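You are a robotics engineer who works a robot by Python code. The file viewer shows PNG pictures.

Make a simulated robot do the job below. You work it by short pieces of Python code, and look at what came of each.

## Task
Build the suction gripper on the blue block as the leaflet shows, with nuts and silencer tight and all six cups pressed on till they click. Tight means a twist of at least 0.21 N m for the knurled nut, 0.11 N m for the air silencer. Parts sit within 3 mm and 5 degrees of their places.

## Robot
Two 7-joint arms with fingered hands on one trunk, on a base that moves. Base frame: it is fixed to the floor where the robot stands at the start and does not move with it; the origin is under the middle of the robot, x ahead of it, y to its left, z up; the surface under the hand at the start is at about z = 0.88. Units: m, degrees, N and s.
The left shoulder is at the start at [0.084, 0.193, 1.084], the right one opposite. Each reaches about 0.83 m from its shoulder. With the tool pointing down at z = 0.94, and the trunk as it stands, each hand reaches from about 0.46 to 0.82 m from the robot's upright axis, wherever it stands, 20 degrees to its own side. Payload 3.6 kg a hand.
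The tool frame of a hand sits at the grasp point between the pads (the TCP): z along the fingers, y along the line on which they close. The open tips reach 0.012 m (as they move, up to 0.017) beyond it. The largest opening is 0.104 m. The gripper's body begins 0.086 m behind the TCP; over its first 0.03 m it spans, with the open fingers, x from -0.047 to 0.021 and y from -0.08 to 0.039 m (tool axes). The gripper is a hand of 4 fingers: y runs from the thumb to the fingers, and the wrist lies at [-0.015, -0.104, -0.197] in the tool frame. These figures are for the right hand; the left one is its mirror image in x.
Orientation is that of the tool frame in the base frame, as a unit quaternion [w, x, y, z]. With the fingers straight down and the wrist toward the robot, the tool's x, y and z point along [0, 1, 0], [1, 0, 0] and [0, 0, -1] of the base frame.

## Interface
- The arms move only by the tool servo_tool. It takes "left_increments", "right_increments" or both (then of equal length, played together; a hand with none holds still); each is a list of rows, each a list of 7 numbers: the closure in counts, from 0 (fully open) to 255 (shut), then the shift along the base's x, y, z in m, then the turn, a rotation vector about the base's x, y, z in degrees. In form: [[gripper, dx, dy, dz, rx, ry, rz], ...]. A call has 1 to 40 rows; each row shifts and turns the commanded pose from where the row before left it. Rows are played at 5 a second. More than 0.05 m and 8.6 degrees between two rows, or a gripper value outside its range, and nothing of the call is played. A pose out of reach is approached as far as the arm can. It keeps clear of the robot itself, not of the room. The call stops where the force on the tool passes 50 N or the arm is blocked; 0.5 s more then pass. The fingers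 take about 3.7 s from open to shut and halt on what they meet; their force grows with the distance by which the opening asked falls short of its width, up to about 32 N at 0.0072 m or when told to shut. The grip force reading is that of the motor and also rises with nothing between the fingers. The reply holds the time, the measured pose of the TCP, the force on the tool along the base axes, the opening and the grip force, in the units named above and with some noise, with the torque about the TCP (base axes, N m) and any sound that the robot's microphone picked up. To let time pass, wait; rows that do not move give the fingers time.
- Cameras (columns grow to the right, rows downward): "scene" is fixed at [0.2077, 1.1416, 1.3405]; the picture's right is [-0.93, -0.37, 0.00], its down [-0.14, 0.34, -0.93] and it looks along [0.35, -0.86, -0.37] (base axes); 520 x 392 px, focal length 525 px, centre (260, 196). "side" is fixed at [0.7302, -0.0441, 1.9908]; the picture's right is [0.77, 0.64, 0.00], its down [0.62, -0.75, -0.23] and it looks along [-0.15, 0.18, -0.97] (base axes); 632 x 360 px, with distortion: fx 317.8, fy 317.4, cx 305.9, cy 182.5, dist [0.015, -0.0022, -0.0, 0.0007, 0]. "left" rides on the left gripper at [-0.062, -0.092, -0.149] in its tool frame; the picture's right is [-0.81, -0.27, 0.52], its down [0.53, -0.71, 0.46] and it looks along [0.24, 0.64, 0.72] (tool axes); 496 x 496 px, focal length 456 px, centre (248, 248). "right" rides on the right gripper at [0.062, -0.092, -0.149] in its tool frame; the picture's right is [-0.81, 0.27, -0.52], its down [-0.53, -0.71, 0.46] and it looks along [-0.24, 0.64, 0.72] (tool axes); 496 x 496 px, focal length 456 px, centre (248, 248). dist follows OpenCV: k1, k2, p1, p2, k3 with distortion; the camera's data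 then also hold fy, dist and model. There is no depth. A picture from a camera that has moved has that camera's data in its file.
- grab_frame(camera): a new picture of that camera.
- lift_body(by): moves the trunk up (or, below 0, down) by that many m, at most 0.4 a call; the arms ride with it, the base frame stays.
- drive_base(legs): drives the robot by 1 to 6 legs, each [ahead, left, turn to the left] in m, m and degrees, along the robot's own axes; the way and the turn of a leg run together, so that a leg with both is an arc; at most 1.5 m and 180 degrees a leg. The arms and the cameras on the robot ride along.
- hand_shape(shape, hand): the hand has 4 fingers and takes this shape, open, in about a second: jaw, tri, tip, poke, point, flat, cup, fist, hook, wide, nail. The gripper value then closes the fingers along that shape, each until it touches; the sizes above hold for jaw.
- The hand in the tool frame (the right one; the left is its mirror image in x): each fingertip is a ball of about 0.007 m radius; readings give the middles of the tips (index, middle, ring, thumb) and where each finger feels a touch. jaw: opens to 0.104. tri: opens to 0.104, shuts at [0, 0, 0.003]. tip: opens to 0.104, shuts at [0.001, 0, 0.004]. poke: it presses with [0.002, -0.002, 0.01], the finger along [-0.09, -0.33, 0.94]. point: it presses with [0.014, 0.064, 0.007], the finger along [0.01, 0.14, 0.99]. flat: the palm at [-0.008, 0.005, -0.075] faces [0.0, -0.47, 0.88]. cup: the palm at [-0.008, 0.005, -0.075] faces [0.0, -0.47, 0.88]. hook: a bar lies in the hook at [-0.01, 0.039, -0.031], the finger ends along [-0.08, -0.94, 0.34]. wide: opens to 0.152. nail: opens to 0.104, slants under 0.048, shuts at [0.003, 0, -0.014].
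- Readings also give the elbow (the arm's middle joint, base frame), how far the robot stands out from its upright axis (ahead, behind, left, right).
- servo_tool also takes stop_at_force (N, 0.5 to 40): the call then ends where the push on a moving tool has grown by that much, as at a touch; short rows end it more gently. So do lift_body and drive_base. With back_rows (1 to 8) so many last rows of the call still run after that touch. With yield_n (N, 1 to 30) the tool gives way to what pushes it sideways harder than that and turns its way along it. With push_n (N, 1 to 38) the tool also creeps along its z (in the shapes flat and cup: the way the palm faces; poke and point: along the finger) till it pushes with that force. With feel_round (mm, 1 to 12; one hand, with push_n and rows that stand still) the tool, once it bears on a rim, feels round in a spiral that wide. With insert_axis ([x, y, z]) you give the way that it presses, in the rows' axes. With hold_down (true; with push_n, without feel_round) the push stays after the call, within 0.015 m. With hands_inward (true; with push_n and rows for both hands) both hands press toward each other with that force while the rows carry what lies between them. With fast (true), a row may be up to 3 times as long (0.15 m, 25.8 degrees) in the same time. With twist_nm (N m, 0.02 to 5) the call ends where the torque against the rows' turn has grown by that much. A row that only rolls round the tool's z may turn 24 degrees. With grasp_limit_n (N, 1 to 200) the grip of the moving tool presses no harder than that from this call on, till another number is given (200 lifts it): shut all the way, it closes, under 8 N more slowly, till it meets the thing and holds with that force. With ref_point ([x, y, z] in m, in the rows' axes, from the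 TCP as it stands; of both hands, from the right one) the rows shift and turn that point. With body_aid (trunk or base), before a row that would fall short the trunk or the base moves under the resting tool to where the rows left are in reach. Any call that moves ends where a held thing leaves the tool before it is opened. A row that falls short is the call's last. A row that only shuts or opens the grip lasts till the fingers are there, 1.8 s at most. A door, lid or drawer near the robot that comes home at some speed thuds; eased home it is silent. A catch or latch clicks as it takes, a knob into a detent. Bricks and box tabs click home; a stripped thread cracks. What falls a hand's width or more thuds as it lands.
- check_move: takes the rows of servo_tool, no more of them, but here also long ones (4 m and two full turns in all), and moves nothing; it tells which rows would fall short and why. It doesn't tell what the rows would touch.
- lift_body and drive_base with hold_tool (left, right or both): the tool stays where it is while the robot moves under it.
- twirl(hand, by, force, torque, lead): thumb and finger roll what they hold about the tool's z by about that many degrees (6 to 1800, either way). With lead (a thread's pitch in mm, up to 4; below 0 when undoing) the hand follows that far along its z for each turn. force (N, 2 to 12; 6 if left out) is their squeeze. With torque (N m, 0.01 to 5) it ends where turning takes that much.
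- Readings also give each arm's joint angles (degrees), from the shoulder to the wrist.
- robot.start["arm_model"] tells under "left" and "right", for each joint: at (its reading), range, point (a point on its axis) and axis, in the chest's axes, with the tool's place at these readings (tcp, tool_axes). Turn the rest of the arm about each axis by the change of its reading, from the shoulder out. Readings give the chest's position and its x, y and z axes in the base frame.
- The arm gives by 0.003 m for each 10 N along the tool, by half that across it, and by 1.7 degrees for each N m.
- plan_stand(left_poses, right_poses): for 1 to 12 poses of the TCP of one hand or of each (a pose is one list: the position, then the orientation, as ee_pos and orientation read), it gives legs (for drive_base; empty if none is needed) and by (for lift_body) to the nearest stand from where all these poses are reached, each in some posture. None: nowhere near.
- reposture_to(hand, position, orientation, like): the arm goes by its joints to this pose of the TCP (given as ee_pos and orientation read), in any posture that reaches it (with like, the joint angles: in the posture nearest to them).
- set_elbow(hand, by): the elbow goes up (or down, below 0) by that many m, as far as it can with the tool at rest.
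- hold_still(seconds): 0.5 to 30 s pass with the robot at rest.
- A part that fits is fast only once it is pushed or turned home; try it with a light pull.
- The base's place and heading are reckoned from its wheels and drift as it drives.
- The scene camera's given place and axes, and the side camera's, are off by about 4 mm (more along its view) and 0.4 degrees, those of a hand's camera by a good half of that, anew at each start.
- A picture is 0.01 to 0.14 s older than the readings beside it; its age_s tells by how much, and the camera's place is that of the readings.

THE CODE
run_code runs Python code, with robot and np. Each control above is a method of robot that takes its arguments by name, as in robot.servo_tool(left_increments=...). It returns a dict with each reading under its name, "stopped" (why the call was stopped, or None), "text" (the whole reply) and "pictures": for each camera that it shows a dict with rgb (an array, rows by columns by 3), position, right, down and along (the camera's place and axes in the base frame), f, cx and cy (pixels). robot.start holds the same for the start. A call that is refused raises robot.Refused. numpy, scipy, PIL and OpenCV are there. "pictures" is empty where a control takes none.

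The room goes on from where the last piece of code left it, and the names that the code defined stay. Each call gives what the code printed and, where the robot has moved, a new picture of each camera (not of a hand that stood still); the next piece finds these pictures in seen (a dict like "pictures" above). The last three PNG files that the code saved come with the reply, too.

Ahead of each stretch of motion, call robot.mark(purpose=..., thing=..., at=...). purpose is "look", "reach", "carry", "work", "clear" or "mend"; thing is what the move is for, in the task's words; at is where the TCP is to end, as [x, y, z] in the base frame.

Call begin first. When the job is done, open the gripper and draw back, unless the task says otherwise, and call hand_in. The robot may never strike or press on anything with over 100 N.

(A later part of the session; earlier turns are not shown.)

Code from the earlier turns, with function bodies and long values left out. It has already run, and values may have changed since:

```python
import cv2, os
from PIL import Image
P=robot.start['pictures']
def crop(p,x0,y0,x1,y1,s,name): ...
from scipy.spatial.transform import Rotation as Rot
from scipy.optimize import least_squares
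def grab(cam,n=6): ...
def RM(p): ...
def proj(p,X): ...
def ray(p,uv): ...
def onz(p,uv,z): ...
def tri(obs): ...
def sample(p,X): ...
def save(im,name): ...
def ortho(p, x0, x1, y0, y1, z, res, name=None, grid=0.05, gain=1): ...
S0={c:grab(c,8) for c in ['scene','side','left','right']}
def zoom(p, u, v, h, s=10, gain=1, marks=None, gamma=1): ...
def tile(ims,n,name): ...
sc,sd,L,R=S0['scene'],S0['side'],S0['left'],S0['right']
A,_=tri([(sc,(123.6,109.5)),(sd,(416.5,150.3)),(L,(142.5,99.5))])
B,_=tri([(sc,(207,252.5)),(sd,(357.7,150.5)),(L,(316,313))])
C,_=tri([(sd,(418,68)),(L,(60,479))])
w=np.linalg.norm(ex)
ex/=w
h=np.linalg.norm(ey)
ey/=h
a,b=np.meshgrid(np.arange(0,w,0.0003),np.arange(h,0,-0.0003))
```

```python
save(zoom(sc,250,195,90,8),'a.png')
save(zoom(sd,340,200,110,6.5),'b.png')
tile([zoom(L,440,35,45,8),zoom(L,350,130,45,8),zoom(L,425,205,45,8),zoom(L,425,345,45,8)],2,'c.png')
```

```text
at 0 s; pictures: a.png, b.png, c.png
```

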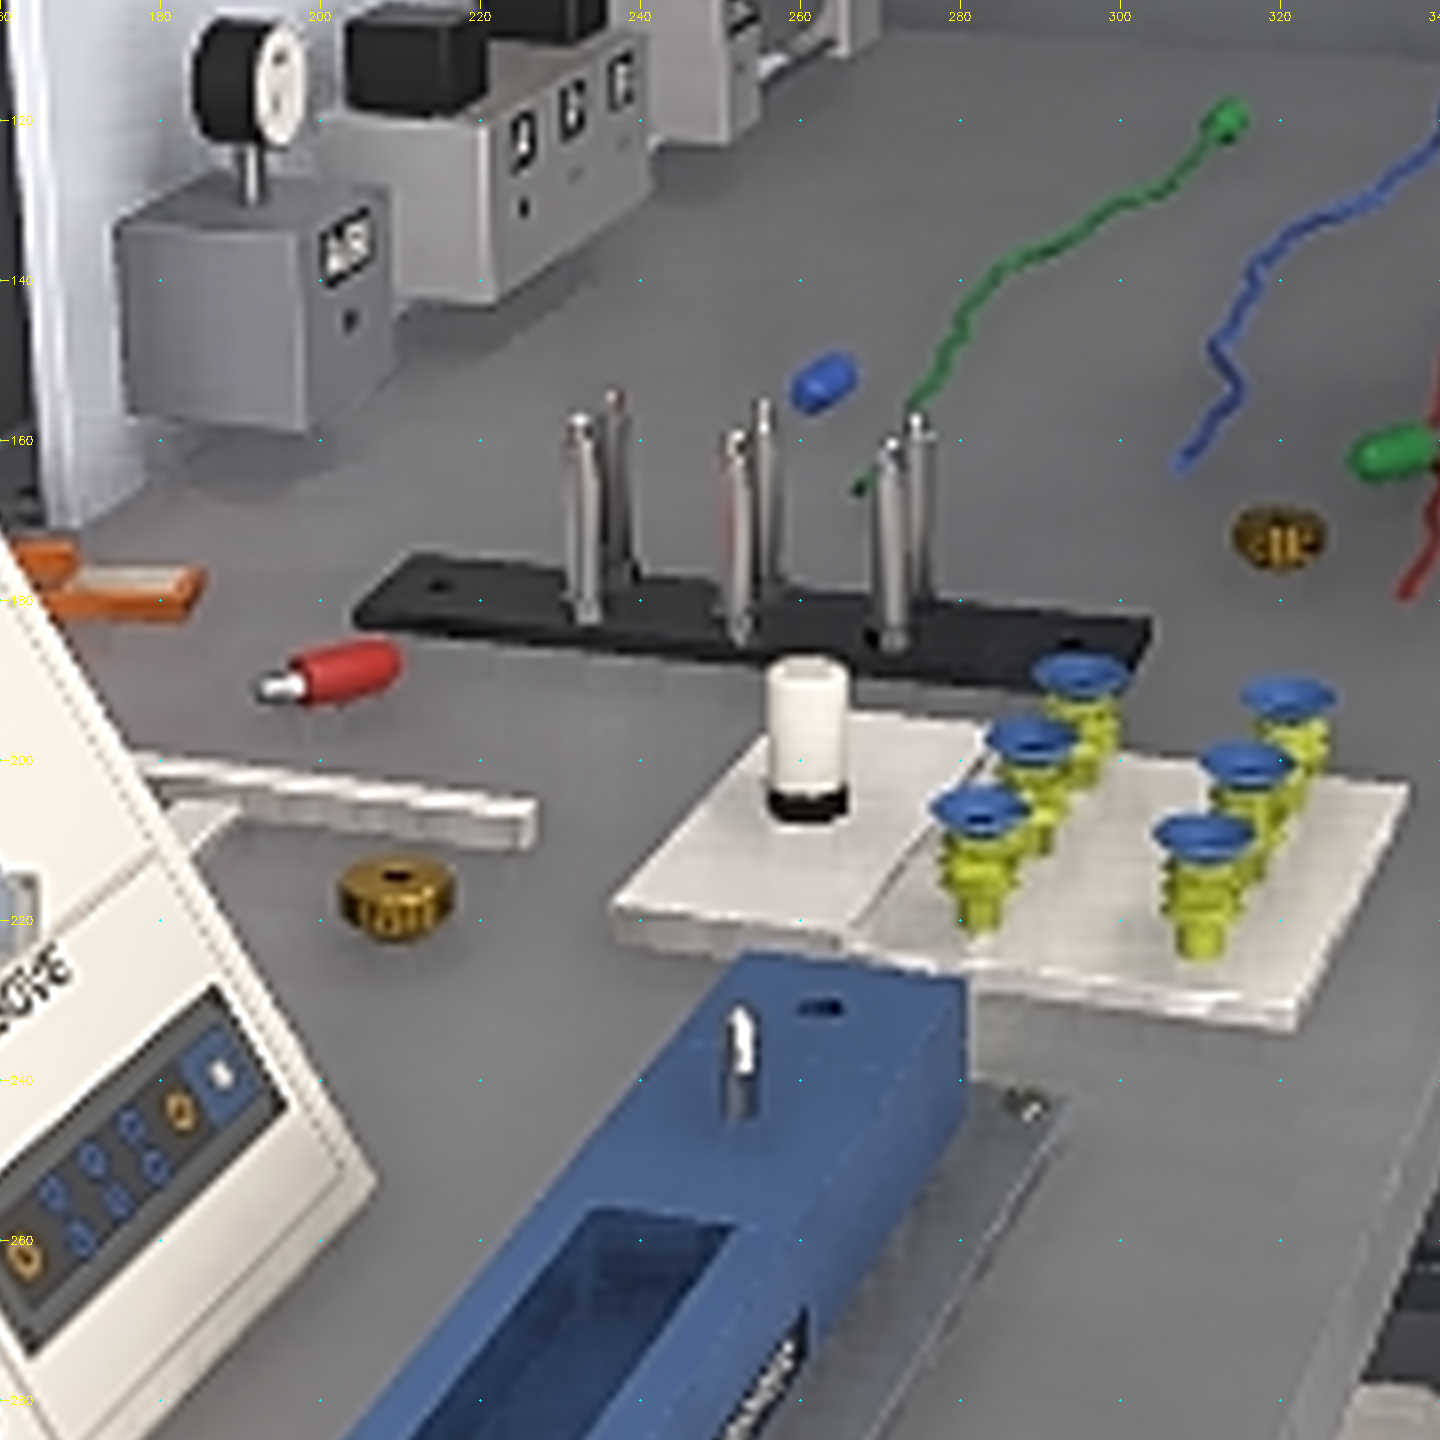

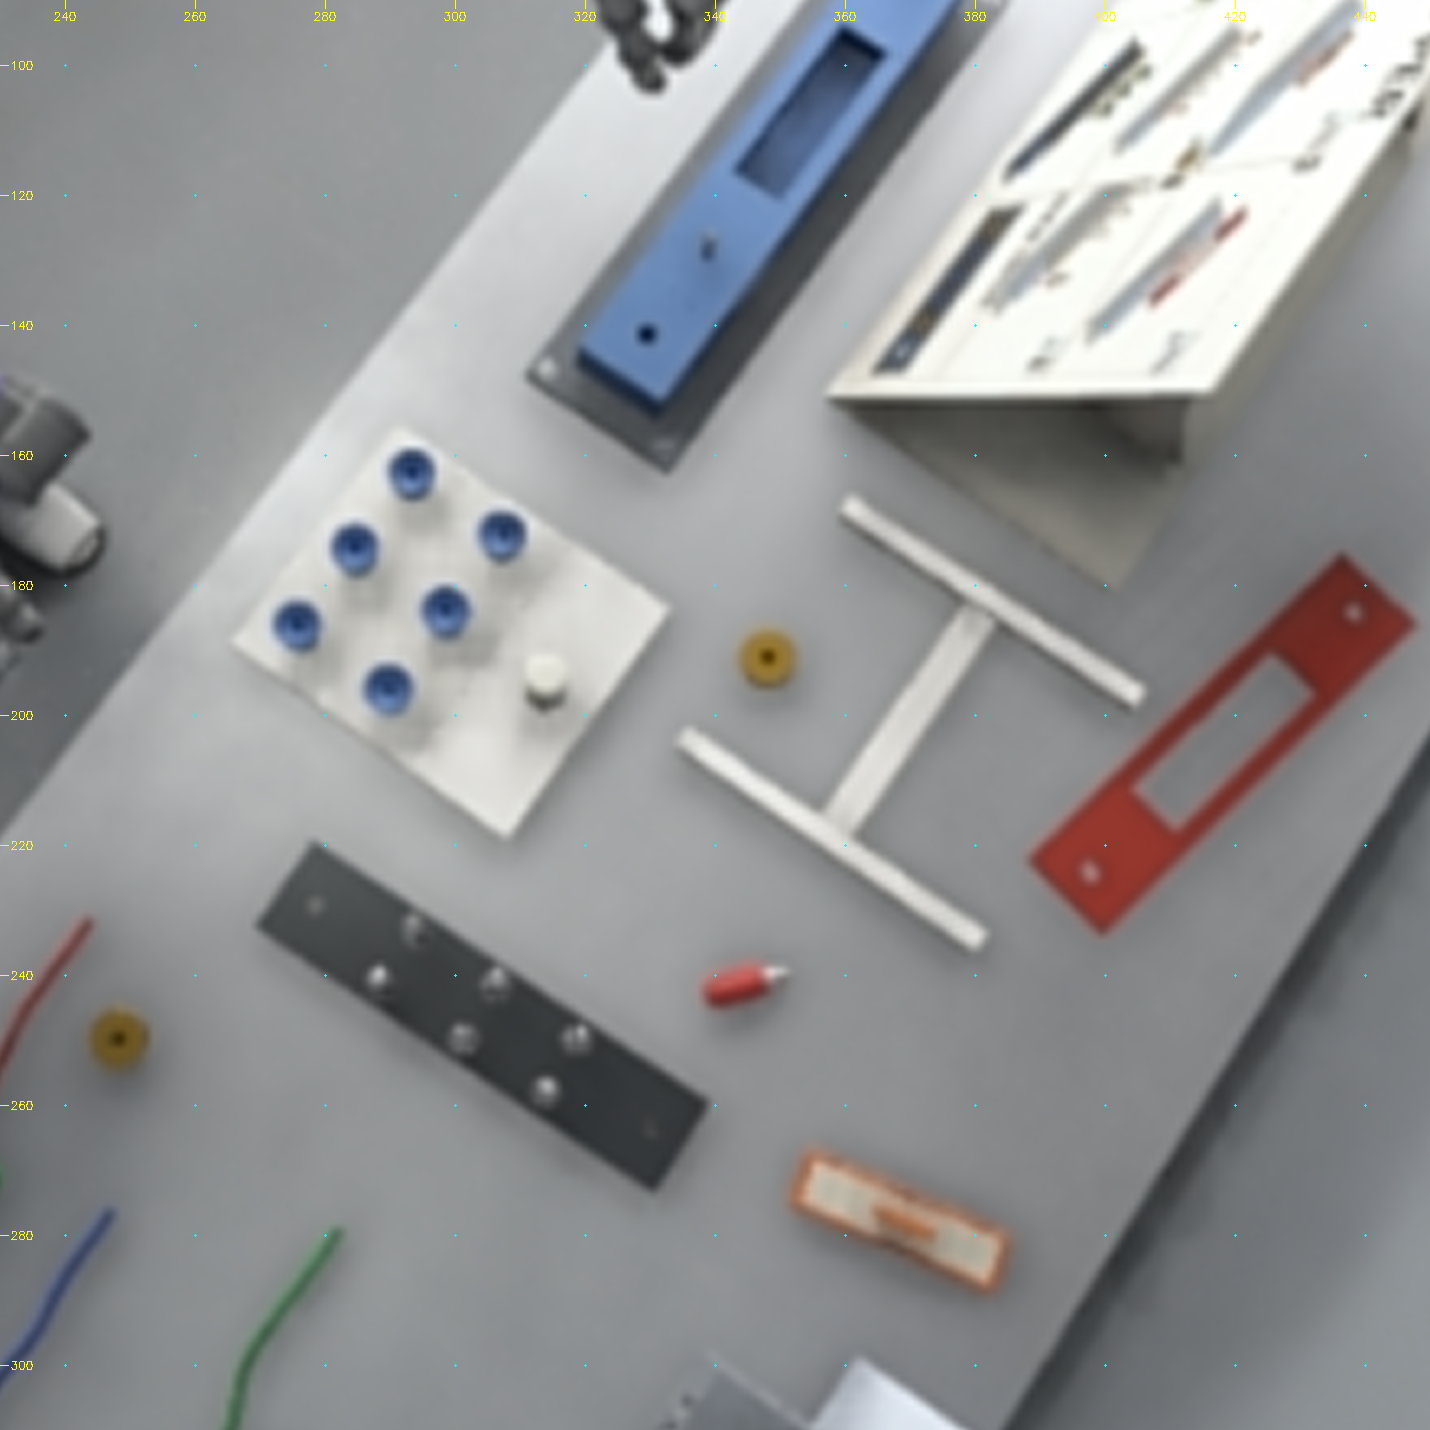

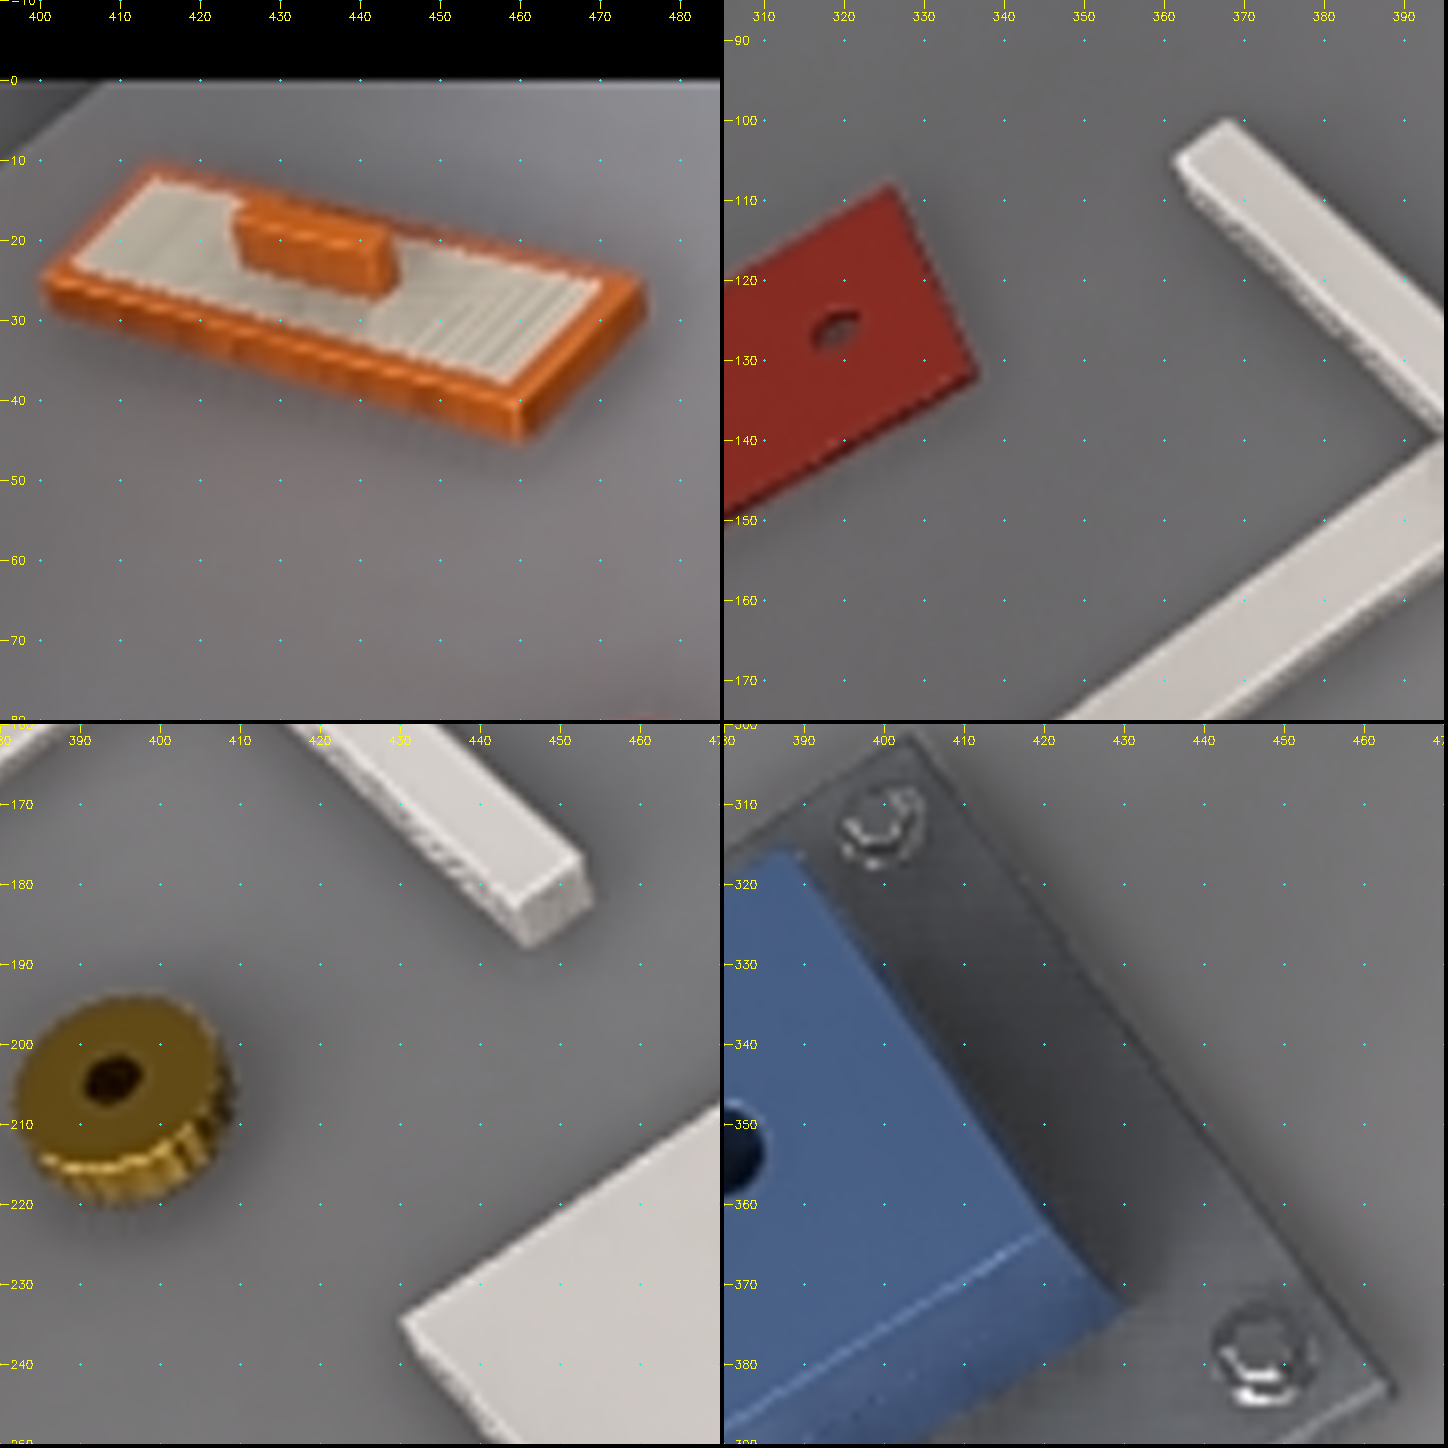

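```python
tile([zoom(R,70,50,45,8),zoom(R,170,130,45,8),zoom(R,50,230,55,6.5),zoom(R,160,250,85,4.3)],2,'a.png')
tile([zoom(sc,225,295,75,7)],1,'b.png')
tile([zoom(sd,350,115,50,7),zoom(L,240,445,50,7)],2,'c.png')
```

```text
at 0 s; pictures: a.png, b.png, c.png
```

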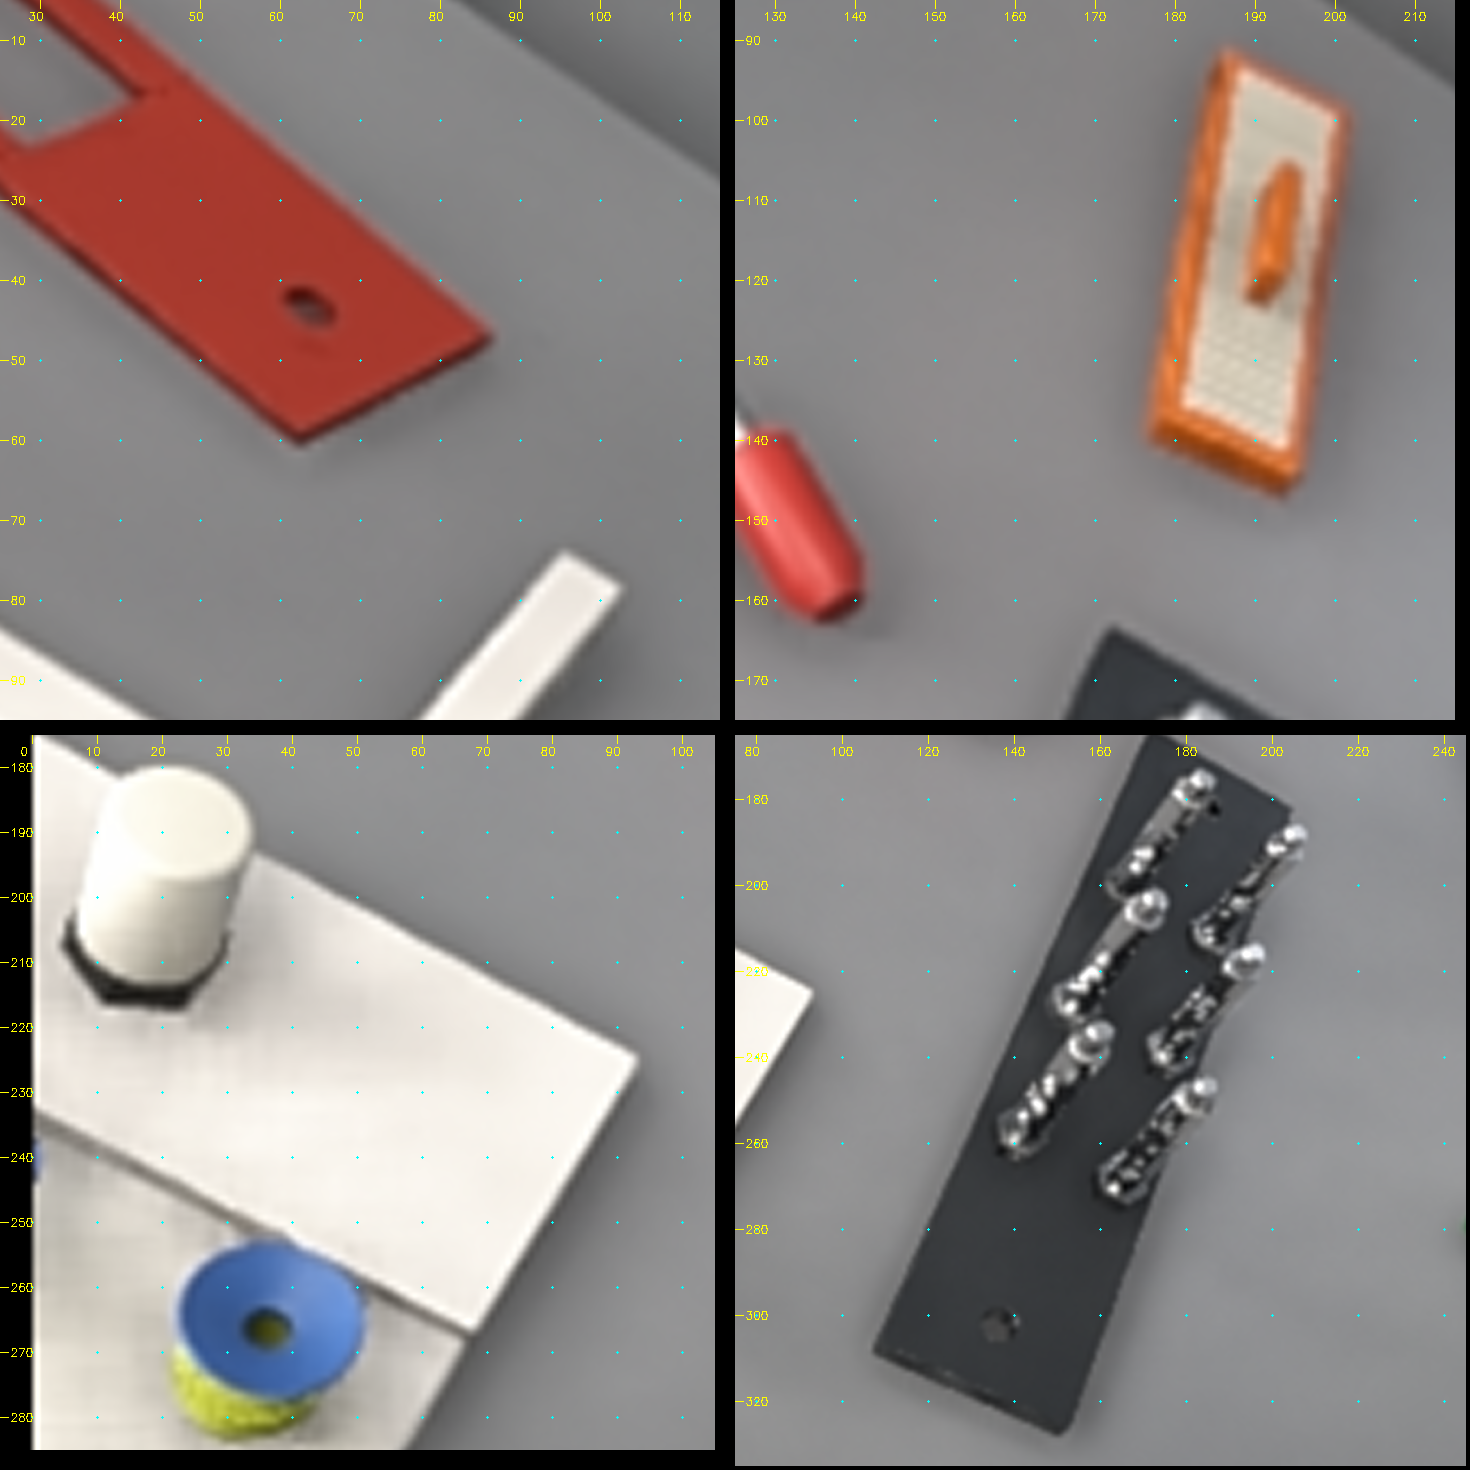

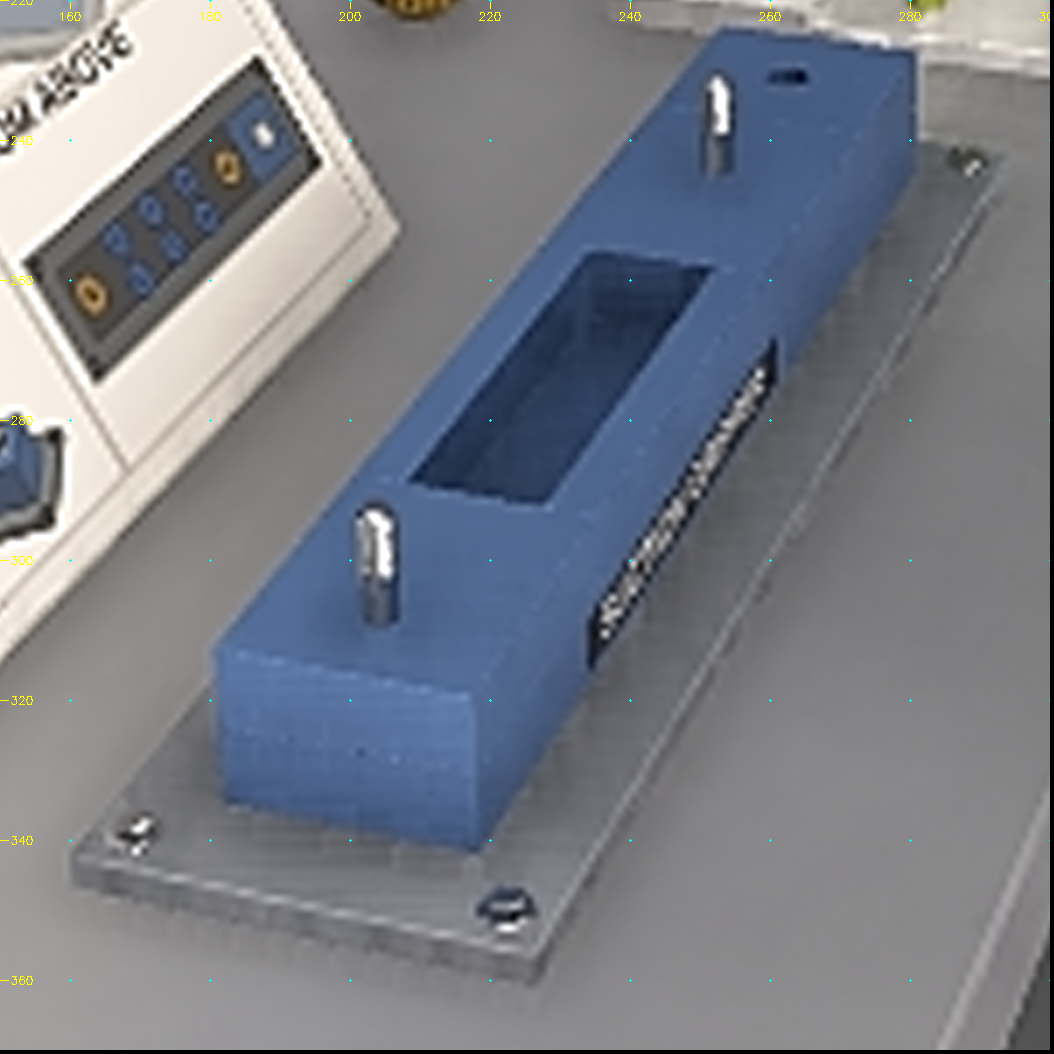

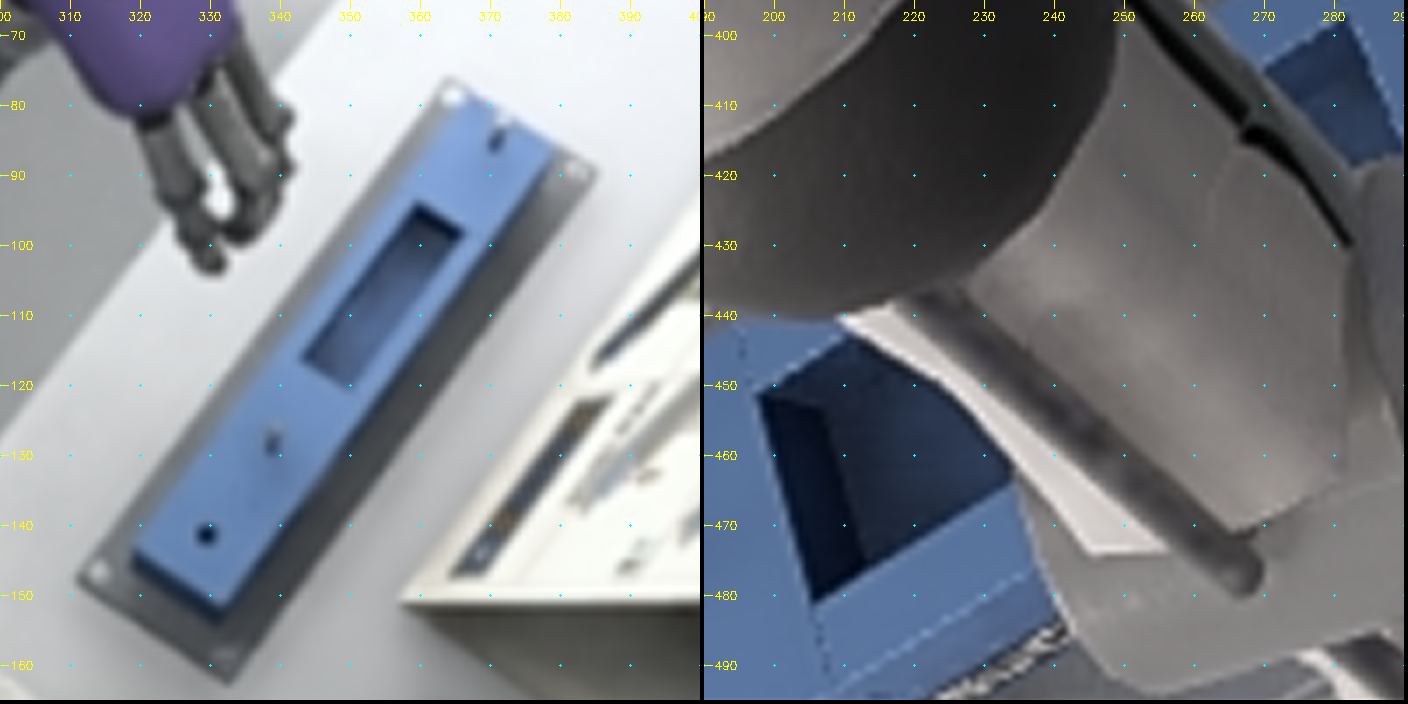

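```python
IM={'sc':('scene',sc),'sd':('side',sd),'L':('left',L),'R':('right',R)}
OBS={
'sil_hole':{'sc':(262.7,231.0),'sd':(329.5,141.4),'L':(379.1,353.5)},
'studR_base':{'sc':(252.5,244.2),'L':(328.3,385.0)},
'studR_top':{'sc':(252.4,231.0),'L':(318.2,378.3)},
'studL_base':{'sc':(204.5,308.2),'L':(165,488.5)},
'studL_top':{'sc':(203.6,293.2),'L':(149.8,486.8)},
'blk_FR':{'sc':(252.9,223.7),'sd':(331.6,151.5),'L':(387.8,315.0)},
'blk_NR':{'sc':(281,227.3),'sd':(319.2,142.7),'L':(420.0,363.0)},
'blk_FL':{'sc':(180.6,312.6),'sd':(379.2,86.2),'L':(147.2,471.4)},
'blk_NL':{'sc':(217.4,319.5),'sd':(367.3,78.2)},
'pk_FR':{'sc':(234,255.5),'sd':(349.6,120.7),'L':(281.5,398.0)},
'pk_NR':{'sc':(252.6,258.1),'sd':(343,116.1)},
'pk_FL':{'sc':(208.2,288.8),'sd':(366.5,98.3),'L':(197.6,451.3)},
'pk_NL':{'sc':(228,292.2),'sd':(359.8,93.7),'L':(205.7,481.5)},
'nut1':{'sc':(209.6,214.5),'sd':(348.1,191.0),'L':(394.1,204.4)},
'nut2':{'sc':(320,170.2),'sd':(248.2,249.8),'R':(214,372.3)},
'tray_FL':{'sc':(236.3,218),'sd':(333.2,183.6),'L':(430,234.5)},
'tray_FR':{'sd':(308,219.2),'R':(93.3,224.7)},
'tray_NR':{'sc':(336.3,203.2),'sd':(265.3,188.3),'R':(7,365.3)},
'H1':{'L':(367.9,99.6),'R':(102.9,78.4),'sd':(382.1,233.6)},
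'H2':{'L':(361.1,104.8),'R':(95.5,73.6)},
'H3':{'L':(452.6,176.6),'sd':(334.1,204.1),'sc':(227,205.3),'R':(37.5,159)},
'g_holeR':{'L':(319,126.3),'R':(63.6,43.2),'sd':(397.7,224.1)},
'g_FR':{'L':(326.2,107.6),'R':(86.8,46.6),'sd':(399.6,234.1)},
'g_NR':{'L':(336.8,131.3),'R':(62.6,59.7),'sd':(388,222.1)},
'f_FL':{'L':(414,12),'R':(187.7,93.3)},
'f_FR':{'L':(470.3,25.4),'R':(194.2,141.4)},
'f_a':{'L':(403.6,22.9),'R':(187.7,93.3)},
'f_b':{'L':(458.6,38.0),'R':(180.7,135.6)},
'p_FL':{'sc':(204,181.3),'sd':(339.2,259.5),'R':(172,163.1)},
'p_NR':{'sc':(304.2,182.3),'sd':(269.3,232),'R':(152.3,326.5)},
'p_holeN':{'sc':(294,185.5),'sd':(278.6,229.2),'R':(136.8,302)},
'p_holeF':{'sc':(215,178.1),'sd':(330.1,263.5)},
'sil_top':{'sc':(261,188.8),'sd':(314,194),'R':(22.7,188.5)},
'cupFR':{'sc':(295,189),'sd':(289.7,196),'R':(37,264.9)},
'cupNR':{'sc':(321,191.8),'sd':(275.7,186.1),'R':(4.5,314.9)},
'cupFM':{'sc':(289,197),'sd':(298.6,184.1)},
'cupNM':{'sc':(315.8,200.2),'sd':(284.6,174.4)},
'cupFL':{'sc':(282.5,205.8),'sd':(307.3,172.4)},
'cupNL':{'sc':(310.5,209.2),'sd':(293.3,162.9)},
'st1':{'sc':(232.4,156.7),'R':(184,176)},
'st2':{'sc':(252.1,158.7),'R':(172.8,203.5)},
'st3':{'sc':(271.5,159.8),'R':(160,234.5)},
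'st4':{'sc':(236.8,153.7),'R':(205.5,188.2)},
'st5':{'sc':(255.5,154.8),'R':(196,215.8)},
'st6':{'sc':(274.6,156.7),'R':(184.7,247)},
'leafA':{'sc':(123.6,109.5),'sd':(416.5,150.3),'L':(142.5,99.5)},
'leafB':{'sc':(207,252.5),'sd':(357.2,151.0),'L':(316.3,313.3)},
'air':{'sc':(203.8,145),'R':(277,167.5)},
}
OBS['f_FL']={'L':(414,12),'R':(200.3,99.5)}
CAMS=['scene','side','left','right']
CORR={c:np.zeros(6) for c in CAMS}
def corr(p,c):
    q=dict(p); M=RM(p); U,_,Vt=np.linalg.svd(M); M=U@Vt
    q['position']=p['position']+c[:3]@M
    M2=Rot.from_rotvec(c[3:]).as_matrix().T@M
    q['right'],q['down'],q['along']=M2; return q
SAMEZ=[['sil_hole','studR_base','studL_base','blk_FR','blk_NR','blk_FL','blk_NL','pk_FR','pk_NR','pk_FL','pk_NL'],['nut1','nut2'],['cupFR','cupNR','cupFM','cupNM','cupFL','cupNL'],['p_FL','p_NR','p_holeN','p_holeF'],['H1','H2','H3'],['g_holeR','g_FR','g_NR'],['f_FL','f_FR','f_a','f_b'],['tray_FL','tray_FR'],['studR_top','studL_top']]
KNOWN={}
def bundle(verbose=True):
    global PT,CI
    names=list(OBS); ims=[k for k in IM if IM[k][0] in('left','right')]
    X0=[tri([(corr(IM[k][1],CORR[IM[k][0]]),np.array(uv)) for k,uv in OBS[n].items()])[0] if len(OBS[n])>1 else np.array(KNOWN[n][0]) for n in names]
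    x0=np.r_[np.concatenate([CORR[c] for c in CAMS]),np.zeros(6*len(ims)),np.ravel(X0)]
    def unpack(x):
        C={c:x[6*i:6*i+6] for i,c in enumerate(CAMS)}
        D={k:x[24+6*i:30+6*i] for i,k in enumerate(ims)}
        X=dict(zip(names,x[24+6*len(ims):].reshape(-1,3)))
        cams={k:corr(IM[k][1],C[IM[k][0]]+D.get(k,0)) for k in IM}
        return C,D,X,cams
    def res(x):
        C,D,X,cams=unpack(x); r=[]
        for k in IM:
            ns=[n for n in names if k in OBS[n]]
            if ns: r.append(((proj(cams[k],np.array([X[n] for n in ns]))-np.array([OBS[n][k] for n in ns]))/(0.35 if IM[k][0] in('scene','side') else 0.5)).ravel())
        for c in CAMS:
            s=1 if c in('scene','side') else 0.55
            r.append(C[c]/(s*np.array([.003,.003,.005,.005,.005,.005])))
        for k in ims: r.append(D[k]/np.array([.0004]*3+[.001]*3))
        for g in SAMEZ:
            z=np.array([X[n][2] for n in g if n in X]); r.append((z-z.mean())/0.0002)
        for n,(v,s) in KNOWN.items(): r.append((X[n]-v)/np.array(s))
        return np.concatenate(r)
    s=least_squares(res,x0,loss='soft_l1',x_scale=0.001,f_scale=1.5)
    C,D,X,cams=unpack(s.x); CORR.update(C); PT=X; CI=cams
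    for c in CAMS: print(c,np.round(C[c][:3]*1000,1),np.round(np.degrees(C[c][3:]),2))
    if verbose:
        for n in (names if verbose is True else verbose): print(n,X[n],{k:tuple(np.round(proj(cams[k],X[n])-uv,1).tolist()) for k,uv in OBS[n].items()})
bundle()
```

```text
scene [-0.  -0.2 -0.1] [ 0.23 -0.24  0.14]
side [-1.4  0.9  1.7] [0.18 0.06 0.26]
left [0.1 1.2 3. ] [-0.09  0.01  0.02]
right [ 1.1 -0.8 -2. ] [ 0.08  0.14 -0.05]
sil_hole [0.5366 0.3217 0.9259] {'sc': (0.1, -0.1), 'sd': (0.1, -0.0), 'L': (-0.0, -0.0)}
studR_base [0.533  0.3794 0.9259] {'sc': (-0.0, 0.0), 'L': (0.0, 0.0)}
studR_top [0.5332 0.3789 0.9509] {'sc': (-0.0, 0.2), 'L': (0.1, -0.1)}
studL_base [0.5179 0.589  0.926 ] {'sc': (-0.1, 0.2), 'L': (0.4, 0.1)}
studL_top [0.5179 0.5889 0.9508] {'sc': (0.0, -0.1), 'L': (-0.2, -0.0)}
blk_FR [0.5663 0.2968 0.9259] {'sc': (0.3, -0.3), 'sd': (0.2, 0.1), 'L': (-0.2, -0.0)}
blk_NR [0.5111 0.2936 0.9259] {'sc': (-0.1, -0.2), 'sd': (-0.2, 0.2), 'L': (-0.1, 0.2)}
blk_FL [0.5439 0.6099 0.9259] {'sc': (0.0, -0.2), 'sd': (0.4, -0.3), 'L': (0.1, 0.1)}
blk_NL [0.4891 0.6062 0.9259] {'sc': (-0.1, 0.0), 'sd': (-0.2, 0.0)}
pk_FR [0.5444 0.4301 0.9259] {'sc': (0.5, 0.2), 'sd': (0.4, 0.1), 'L': (-0.2, -0.3)}
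pk_NR [0.5128 0.4274 0.9259] {'sc': (-0.1, 0.2), 'sd': (-0.4, 0.1)}
pk_FL [0.5369 0.5403 0.9259] {'sc': (0.1, -0.0), 'sd': (0.3, -0.2), 'L': (0.1, -0.1)}
pk_NL [0.5054 0.5382 0.9259] {'sc': (-0.0, 0.0), 'sd': (-0.2, -0.2), 'L': (-0.0, -0.1)}
nut1 [0.6965 0.2284 0.8961] {'sc': (-0.1, 0.0), 'sd': (0.1, -0.1), 'L': (0.2, 0.0)}
nut2 [ 0.5601 -0.1458  0.8961] {'sc': (-0.1, -0.1), 'sd': (-0.1, -0.0), 'R': (-0.1, 0.0)}
tray_FL [0.6393 0.2168 0.8927] {'sc': (-0.1, -0.1), 'sd': (0.0, -0.0), 'L': (0.1, 0.1)}
tray_FR [0.6504 0.0626 0.8927] {'sd': (0.1, -0.1), 'R': (0.1, 0.1)}
tray_NR [0.4651 0.0507 0.89  ] {'sc': (-0.1, -0.2), 'sd': (0.2, 0.3), 'R': (-0.2, 0.2)}
H1 [0.877  0.1736 0.8928] {'L': (-0.3, -0.0), 'R': (-0.4, -0.2), 'sd': (-1.8, 2.6)}
H2 [0.8761 0.1847 0.8928] {'L': (-0.1, -0.1), 'R': (-0.0, 0.1)}
H3 [0.6885 0.1597 0.8928] {'L': (0.3, 0.1), 'sd': (0.1, 0.5), 'sc': (-0.2, -0.2), 'R': (-0.4, -0.0)}
g_holeR [0.9001 0.2477 0.8843] {'L': (-0.1, -0.0), 'R': (0.1, 0.2), 'sd': (0.1, -0.2)}
g_FR [0.9252 0.2237 0.8843] {'L': (-0.0, 0.1), 'R': (0.2, 0.1), 'sd': (0.1, -0.1)}
g_NR [0.8695 0.2314 0.8843] {'L': (-0.2, -0.2), 'R': (-0.0, 0.1), 'sd': (-0.2, -0.1)}
f_FL [0.981  0.0433 0.8891] {'L': (0.2, -0.1), 'R': (-0.1, -0.2)}
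f_FR [0.8846 0.0149 0.8891] {'L': (0.1, 0.0), 'R': (-0.0, -0.2)}
f_a [0.9742 0.0648 0.8891] {'L': (-0.1, 0.3), 'R': (0.3, 0.1)}
f_b [0.8774 0.0364 0.8891] {'L': (0.0, 0.1), 'R': (0.1, -0.0)}
p_FL [0.8172 0.0249 0.8884] {'sc': (0.0, -0.3), 'sd': (0.1, -0.1), 'R': (0.0, 0.1)}
p_NR [ 0.5755 -0.0571  0.8885] {'sc': (-0.1, 0.3), 'sd': (-0.2, 0.3), 'R': (-0.2, -0.0)}
p_holeN [ 0.593  -0.0279  0.8884] {'sc': (-0.1, -0.0), 'sd': (-0.1, -0.2), 'R': (0.1, -0.0)}
p_holeF [ 0.8013 -0.0055  0.8884] {'sc': (-0.1, -0.0), 'sd': (-0.1, -0.0)}
sil_top [0.6145 0.138  0.9345] {'sc': (-0.1, -0.0), 'sd': (0.1, -0.3), 'R': (0.1, 0.1)}
cupFR [0.554  0.0815 0.9222] {'sc': (0.1, 0.2), 'sd': (0.1, -0.1), 'R': (0.1, 0.0)}
cupNR [0.4944 0.077  0.9222] {'sc': (0.1, 0.2), 'sd': (0.0, 0.0), 'R': (0.1, -0.0)}
cupFM [0.5508 0.1324 0.9221] {'sc': (0.0, 0.0), 'sd': (0.0, 0.0)}
cupNM [0.4913 0.1285 0.9221] {'sc': (0.1, -0.1), 'sd': (0.1, 0.0)}
cupFL [0.5472 0.1841 0.9221] {'sc': (0.0, -0.1), 'sd': (0.0, -0.1)}
cupNL [0.4875 0.1799 0.9221] {'sc': (0.0, -0.2), 'sd': (0.1, -0.1)}
st1 [0.744  0.0048 0.9547] {'sc': (0.4, 0.4), 'R': (0.2, -0.4)}
st2 [ 0.694  -0.0007  0.9546] {'sc': (-0.0, -0.0), 'R': (-0.0, 0.0)}
st3 [ 0.6442 -0.0059  0.9555] {'sc': (0.2, 0.1), 'R': (0.1, -0.2)}
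st4 [ 0.7471 -0.0266  0.9543] {'sc': (0.0, 0.0), 'R': (0.0, -0.0)}
st5 [ 0.6978 -0.0322  0.9552] {'sc': (0.0, 0.0), 'R': (0.0, -0.1)}
st6 [ 0.6485 -0.0375  0.9543] {'sc': (-0.0, -0.0), 'R': (-0.0, 0.0)}
leafA [0.7796 0.3778 1.1455] {'sc': (-0.1, 0.1), 'sd': (-0.4, 0.1), 'L': (-0.2, -0.0)}
leafB [0.6301 0.3696 0.8865] {'sc': (-0.2, -0.1), 'sd': (-0.2, 0.0), 'L': (0.1, 0.2)}
air [ 0.8869 -0.1108  0.9408] {'sc': (-0.0, -0.0), 'R': (-0.0, 0.0)}
at 0 s; pictures: none, as the robot has not moved
```

```python
OBS['H1'].pop('sd')
cL,cR,csc,csd=CI['L'],CI['R'],CI['sc'],CI['sd']
def zfit(p,uv,xy):
    zs=np.arange(0.86,1.1,0.0001); e=np.linalg.norm(proj(p,np.c_[np.tile(xy[:2],(len(zs),1)),zs])-uv,axis=1); return round(zs[e.argmin()],4),round(e.min(),2)
print('pocket floor',zfit(cL,(207,453.5),PT['pk_FL']),zfit(cL,(213.3,476),PT['pk_NL']))
for uv in [(399.8,24),(460,40.3),(475.3,24.8),(413.3,9.8)]: print('filter corner',onz(cL,uv,0.8891))
print(zfit(cL,(460.3,45.8),onz(cL,(460,40.3),0.8891)))
for uv in [(425,23.2),(442.3,27.6),(445,25)]: print('tab base',onz(cL,uv,0.8891))
print('tab top',zfit(cL,(441,20.8),onz(cL,(442.3,27.6),0.8891)),zfit(cL,(424,16.8),onz(cL,(425,23.2),0.8891)))
for n,uv in dict(holeL=(438.2,184.1),NL=(436.6,174.9),FL=(448.2,185.9),wNL=(426.2,190.5),wFL=(432.5,196.6),wFR=(410.8,217.9),wNR=(404,211.6)).items(): print('gasket',n,onz(csd,uv,0.8843))
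for n,uv in dict(wFL=(228.7,171.7),wNL=(231,184.3),wFR=(288.3,137),wNR=(292.7,149.7)).items(): print('gasketL',n,onz(cL,uv,0.8843))
R0=np.array([[0,1,0],[1,0,0],[0,0,-1.]])
def Ry(yaw): return Rot.from_euler('z',yaw,degrees=True).as_matrix()@R0
def quat(M): q=Rot.from_matrix(M).as_quat(); return [q[3],q[0],q[1],q[2]]
def q2R(q): return Rot.from_quat([q[1],q[2],q[3],q[0]]).as_matrix()
def pose(p,yaw): return [float(a) for a in list(p)+quat(Ry(yaw))]
def ps(l=None,r=None):
    kw={}
    if l: kw['left_poses']=l
    if r: kw['right_poses']=r
    try: print(robot.plan_stand(**kw)['text'].replace('\n',' | '))
    except robot.Refused as e: print('ref',e)
ps(r=[pose((0.929,0.04,0.9),16)])
ps(r=[pose((0.929,0.04,0.9),16),pose((0.525,0.484,0.925),94)])
ps(r=[pose((0.89,0.33,0.89),-8),pose((0.505,0.46,0.935),4)])
ps(l=[pose((0.89,0.33,0.89),-8),pose((0.505,0.46,0.935),4)])
ps(l=[pose((0.929,0.04,0.9),-74),pose((0.525,0.484,0.925),4)])
ps(l=[pose((0.929,0.04,0.9),16),pose((0.525,0.484,0.925),-86)])
ps(r=[pose((0.697,-0.017,0.895),96),pose((0.525,0.484,0.94),4)])
ps(l=[pose((0.697,-0.017,0.895),-84),pose((0.525,0.484,0.94),4)])
tile([zoom(sd,170,130,130,4),zoom(sc,390,130,130,4)],1,'a.png')
```

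```text
pocket floor (np.float64(0.9088), np.float64(0.24)) (np.float64(0.914), np.float64(6.4))
filter corner [0.978  0.0689 0.8891]
filter corner [0.8723 0.0375 0.8891]
filter corner [0.8801 0.0108 0.8891]
filter corner [0.9865 0.0417 0.8891]
(np.float64(0.8801), np.float64(0.94))
tab base [0.9446 0.0468 0.8891]
tab base [0.9145 0.0378 0.8891]
tab base [0.9157 0.033  0.8891]
tab top (np.float64(0.9004), np.float64(0.45)) (np.float64(0.8998), np.float64(0.83))
gasket holeL [0.9281 0.4543 0.8843]
gasket NL [0.9047 0.479  0.8843]
gasket FL [0.9591 0.4713 0.8843]
gasket wNL [0.9085 0.408  0.8843]
gasket wFL [0.9381 0.4038 0.8843]
gasket wFR [0.9226 0.2934 0.8843]
gasket wNR [0.8917 0.2965 0.8843]
gasketL wFL [0.9367 0.4038 0.8843]
gasketL wNL [0.9079 0.4081 0.8843]
gasketL wFR [0.9208 0.2941 0.8843]
gasketL wNR [0.891  0.2981 0.8843]
legs: [[0.3, 0.075, 0.0]] | by: 0.0
legs: [[0.225, 0.15, 0.0], [0.0, 0.0, 15.0]] | by: 0.0
legs: [[0.225, 0.3, 0.0], [0.0, 0.0, 15.0]] | by: 0.0
legs: [[0.225, 0.075, 0.0]] | by: -0.1
legs: [[0.375, 0.0, 0.0]] | by: 0.0
legs: [[0.3, 0.0, 0.0]] | by: 0.0
legs: [[0.15, 0.225, 0.0], [0.0, 0.0, 15.0]] | by: 0.0
legs: [[0.15, 0.0, 0.0]] | by: 0.0
at 0 s; pictures: scene, side
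```

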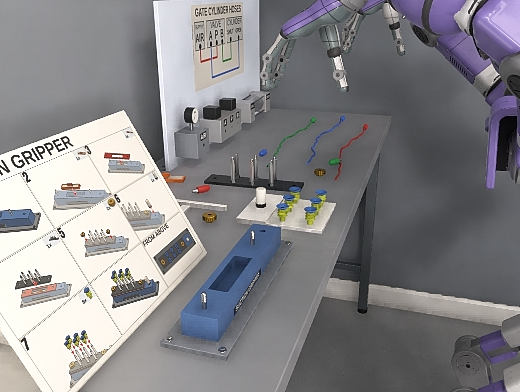

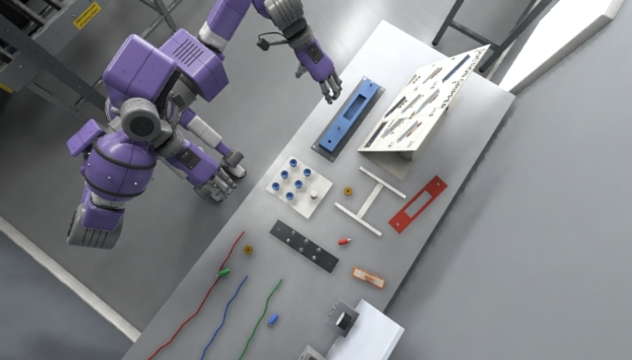

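```python
AM=robot.start['arm_model']
def rod(a,t):
    K=np.array([[0,-a[2],a[1]],[a[2],0,-a[0]],[-a[1],a[0],0]]); return np.eye(3)+np.sin(t)*K+(1-np.cos(t))*K@K
AMn={h:dict(at=np.array(m['at']),P=np.array(m['point']),A=np.array(m['axis'])/np.linalg.norm(m['axis'],axis=1)[:,None],tcp=np.array(m['tcp']),T=np.array(m['tool_axes']).T,rg=np.array(m['range'])) for h,m in AM.items()}
def fk(h,q):
    m=AMn[h]; Rr=np.eye(3); t=np.zeros(3); pts=[];ax=[]
    for i in range(7):
        p=Rr@m['P'][i]+t; a=Rr@m['A'][i]; pts.append(p); ax.append(a)
        Q=rod(a,np.radians(q[i]-m['at'][i])); Rr=Q@Rr; t=Q@(t-p)+p
    return Rr@m['tcp']+t,Rr@m['T'],np.array(pts),np.array(ax)
CH0=np.array(robot.start['chest position']); CA0=np.array(robot.start['chest axes']).T
def chest(b):
    Q=rod([0,0,1],np.radians(b[2])); return Q@CH0+[b[0],b[1],0],Q@CA0
def ik(h,p,Rt,q0,ch,it=60,center=0.0):
    c,A=ch; p=A.T@(np.array(p)-c); Rt=A.T@Rt; q=np.array(q0,float); rg=AMn[h]['rg']
    for k in range(it):
        t,T,pts,ax=fk(h,q); e=np.r_[p-t,0.25*Rot.from_matrix(Rt@T.T).as_rotvec()]
        J=np.r_[np.cross(ax,t-pts).T,0.25*ax.T]
        w=np.ones(7)
        for rep in range(3):
            Jw=J*w; Ji=Jw.T@np.linalg.inv(Jw@Jw.T+1e-4*np.eye(6)); dq=np.degrees(Ji@e)
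            if center and k<it-6:
                u=(q-rg.mean(1))/(np.diff(rg)[:,0]/2); dq+=w*((np.eye(7)-Ji@Jw)@(-center*u**7*w))
            bad=((q<=rg[:,0]+1e-6)&(dq<0))|((q>=rg[:,1]-1e-6)&(dq>0))
            if not bad.any(): break
            w[bad]=0
        dq*=min(1,15/max(1e-9,np.abs(dq).max())); q=np.clip(q+dq,rg[:,0],rg[:,1])
        if np.linalg.norm(e)<1e-4 and not center: break
    return q,np.linalg.norm(e),min((q-rg[:,0]).min(),(rg[:,1]-q).min()),pts@A.T+c
for h in ['left','right']:
    t,T,pts,ax=fk(h,robot.start[h+'_joint angles']); print(CA0@t+CH0); print(pts@CA0.T+CH0); print('in tool',(pts[4:]-t)@T, ax[6]@T)
print('wheel',tri([(csc,(470,365)),(csd,(236,168))]))
print(onz(csd,(236,170),0.1),onz(csd,(228,75),1.2),onz(csd,(155,170),0.85))
for uv in [(200,268),(300,120)]: print('edge',onz(csd,uv,0.882))
print('corner',onz(csd,(383,20),0.882),onz(csc,(392,116),0.882))
tile([zoom(sd,170,130,130,2.8),zoom(sc,390,130,130,2.8)],2,'a.png')
```

```text
[0.456  0.3239 1.1998]
[[0.0844 0.1247 1.0834]
 [0.0844 0.1927 1.0834]
 [0.0881 0.2723 1.1324]
 [0.1202 0.4482 1.2612]
 [0.1972 0.4289 1.3163]
 [0.3512 0.3388 1.3969]
 [0.3844 0.3388 1.353 ]]
in tool [[ 0.1053 -0.2585 -0.1169]
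 [ 0.015  -0.1045 -0.1972]
 [ 0.0149 -0.0714 -0.1533]] [-0.     -0.6018 -0.7987]
[ 0.4187 -0.0311  1.2203]
[[ 0.0844 -0.1245  1.0834]
 [ 0.0844 -0.1925  1.0834]
 [ 0.1543 -0.2297  1.1332]
 [ 0.3187 -0.2924  1.2659]
 [ 0.3319 -0.2184  1.3267]
 [ 0.3139 -0.0457  1.4174]
 [ 0.3471 -0.0458  1.3735]]
in tool [[-0.1875 -0.0866 -0.1063]
 [-0.015  -0.1045 -0.1972]
 [-0.015  -0.0714 -0.1533]] [-0.      0.6018  0.7986]
wheel (array([0.1666, 0.0636, 0.5311]), [array([-16.2,   2.2]), array([-6.5, -4. ])])
[0.0572 0.0931 0.1   ] [0.247  0.2012 1.2   ] [ 0.0923 -0.1526  0.85  ]
edge [ 0.4733 -0.2939  0.882 ]
edge [0.3896 0.3331 0.882 ]
corner [0.3703 0.8844 0.882 ] [ 0.4934 -0.9323  0.882 ]
at 0 s; pictures: a.png
```

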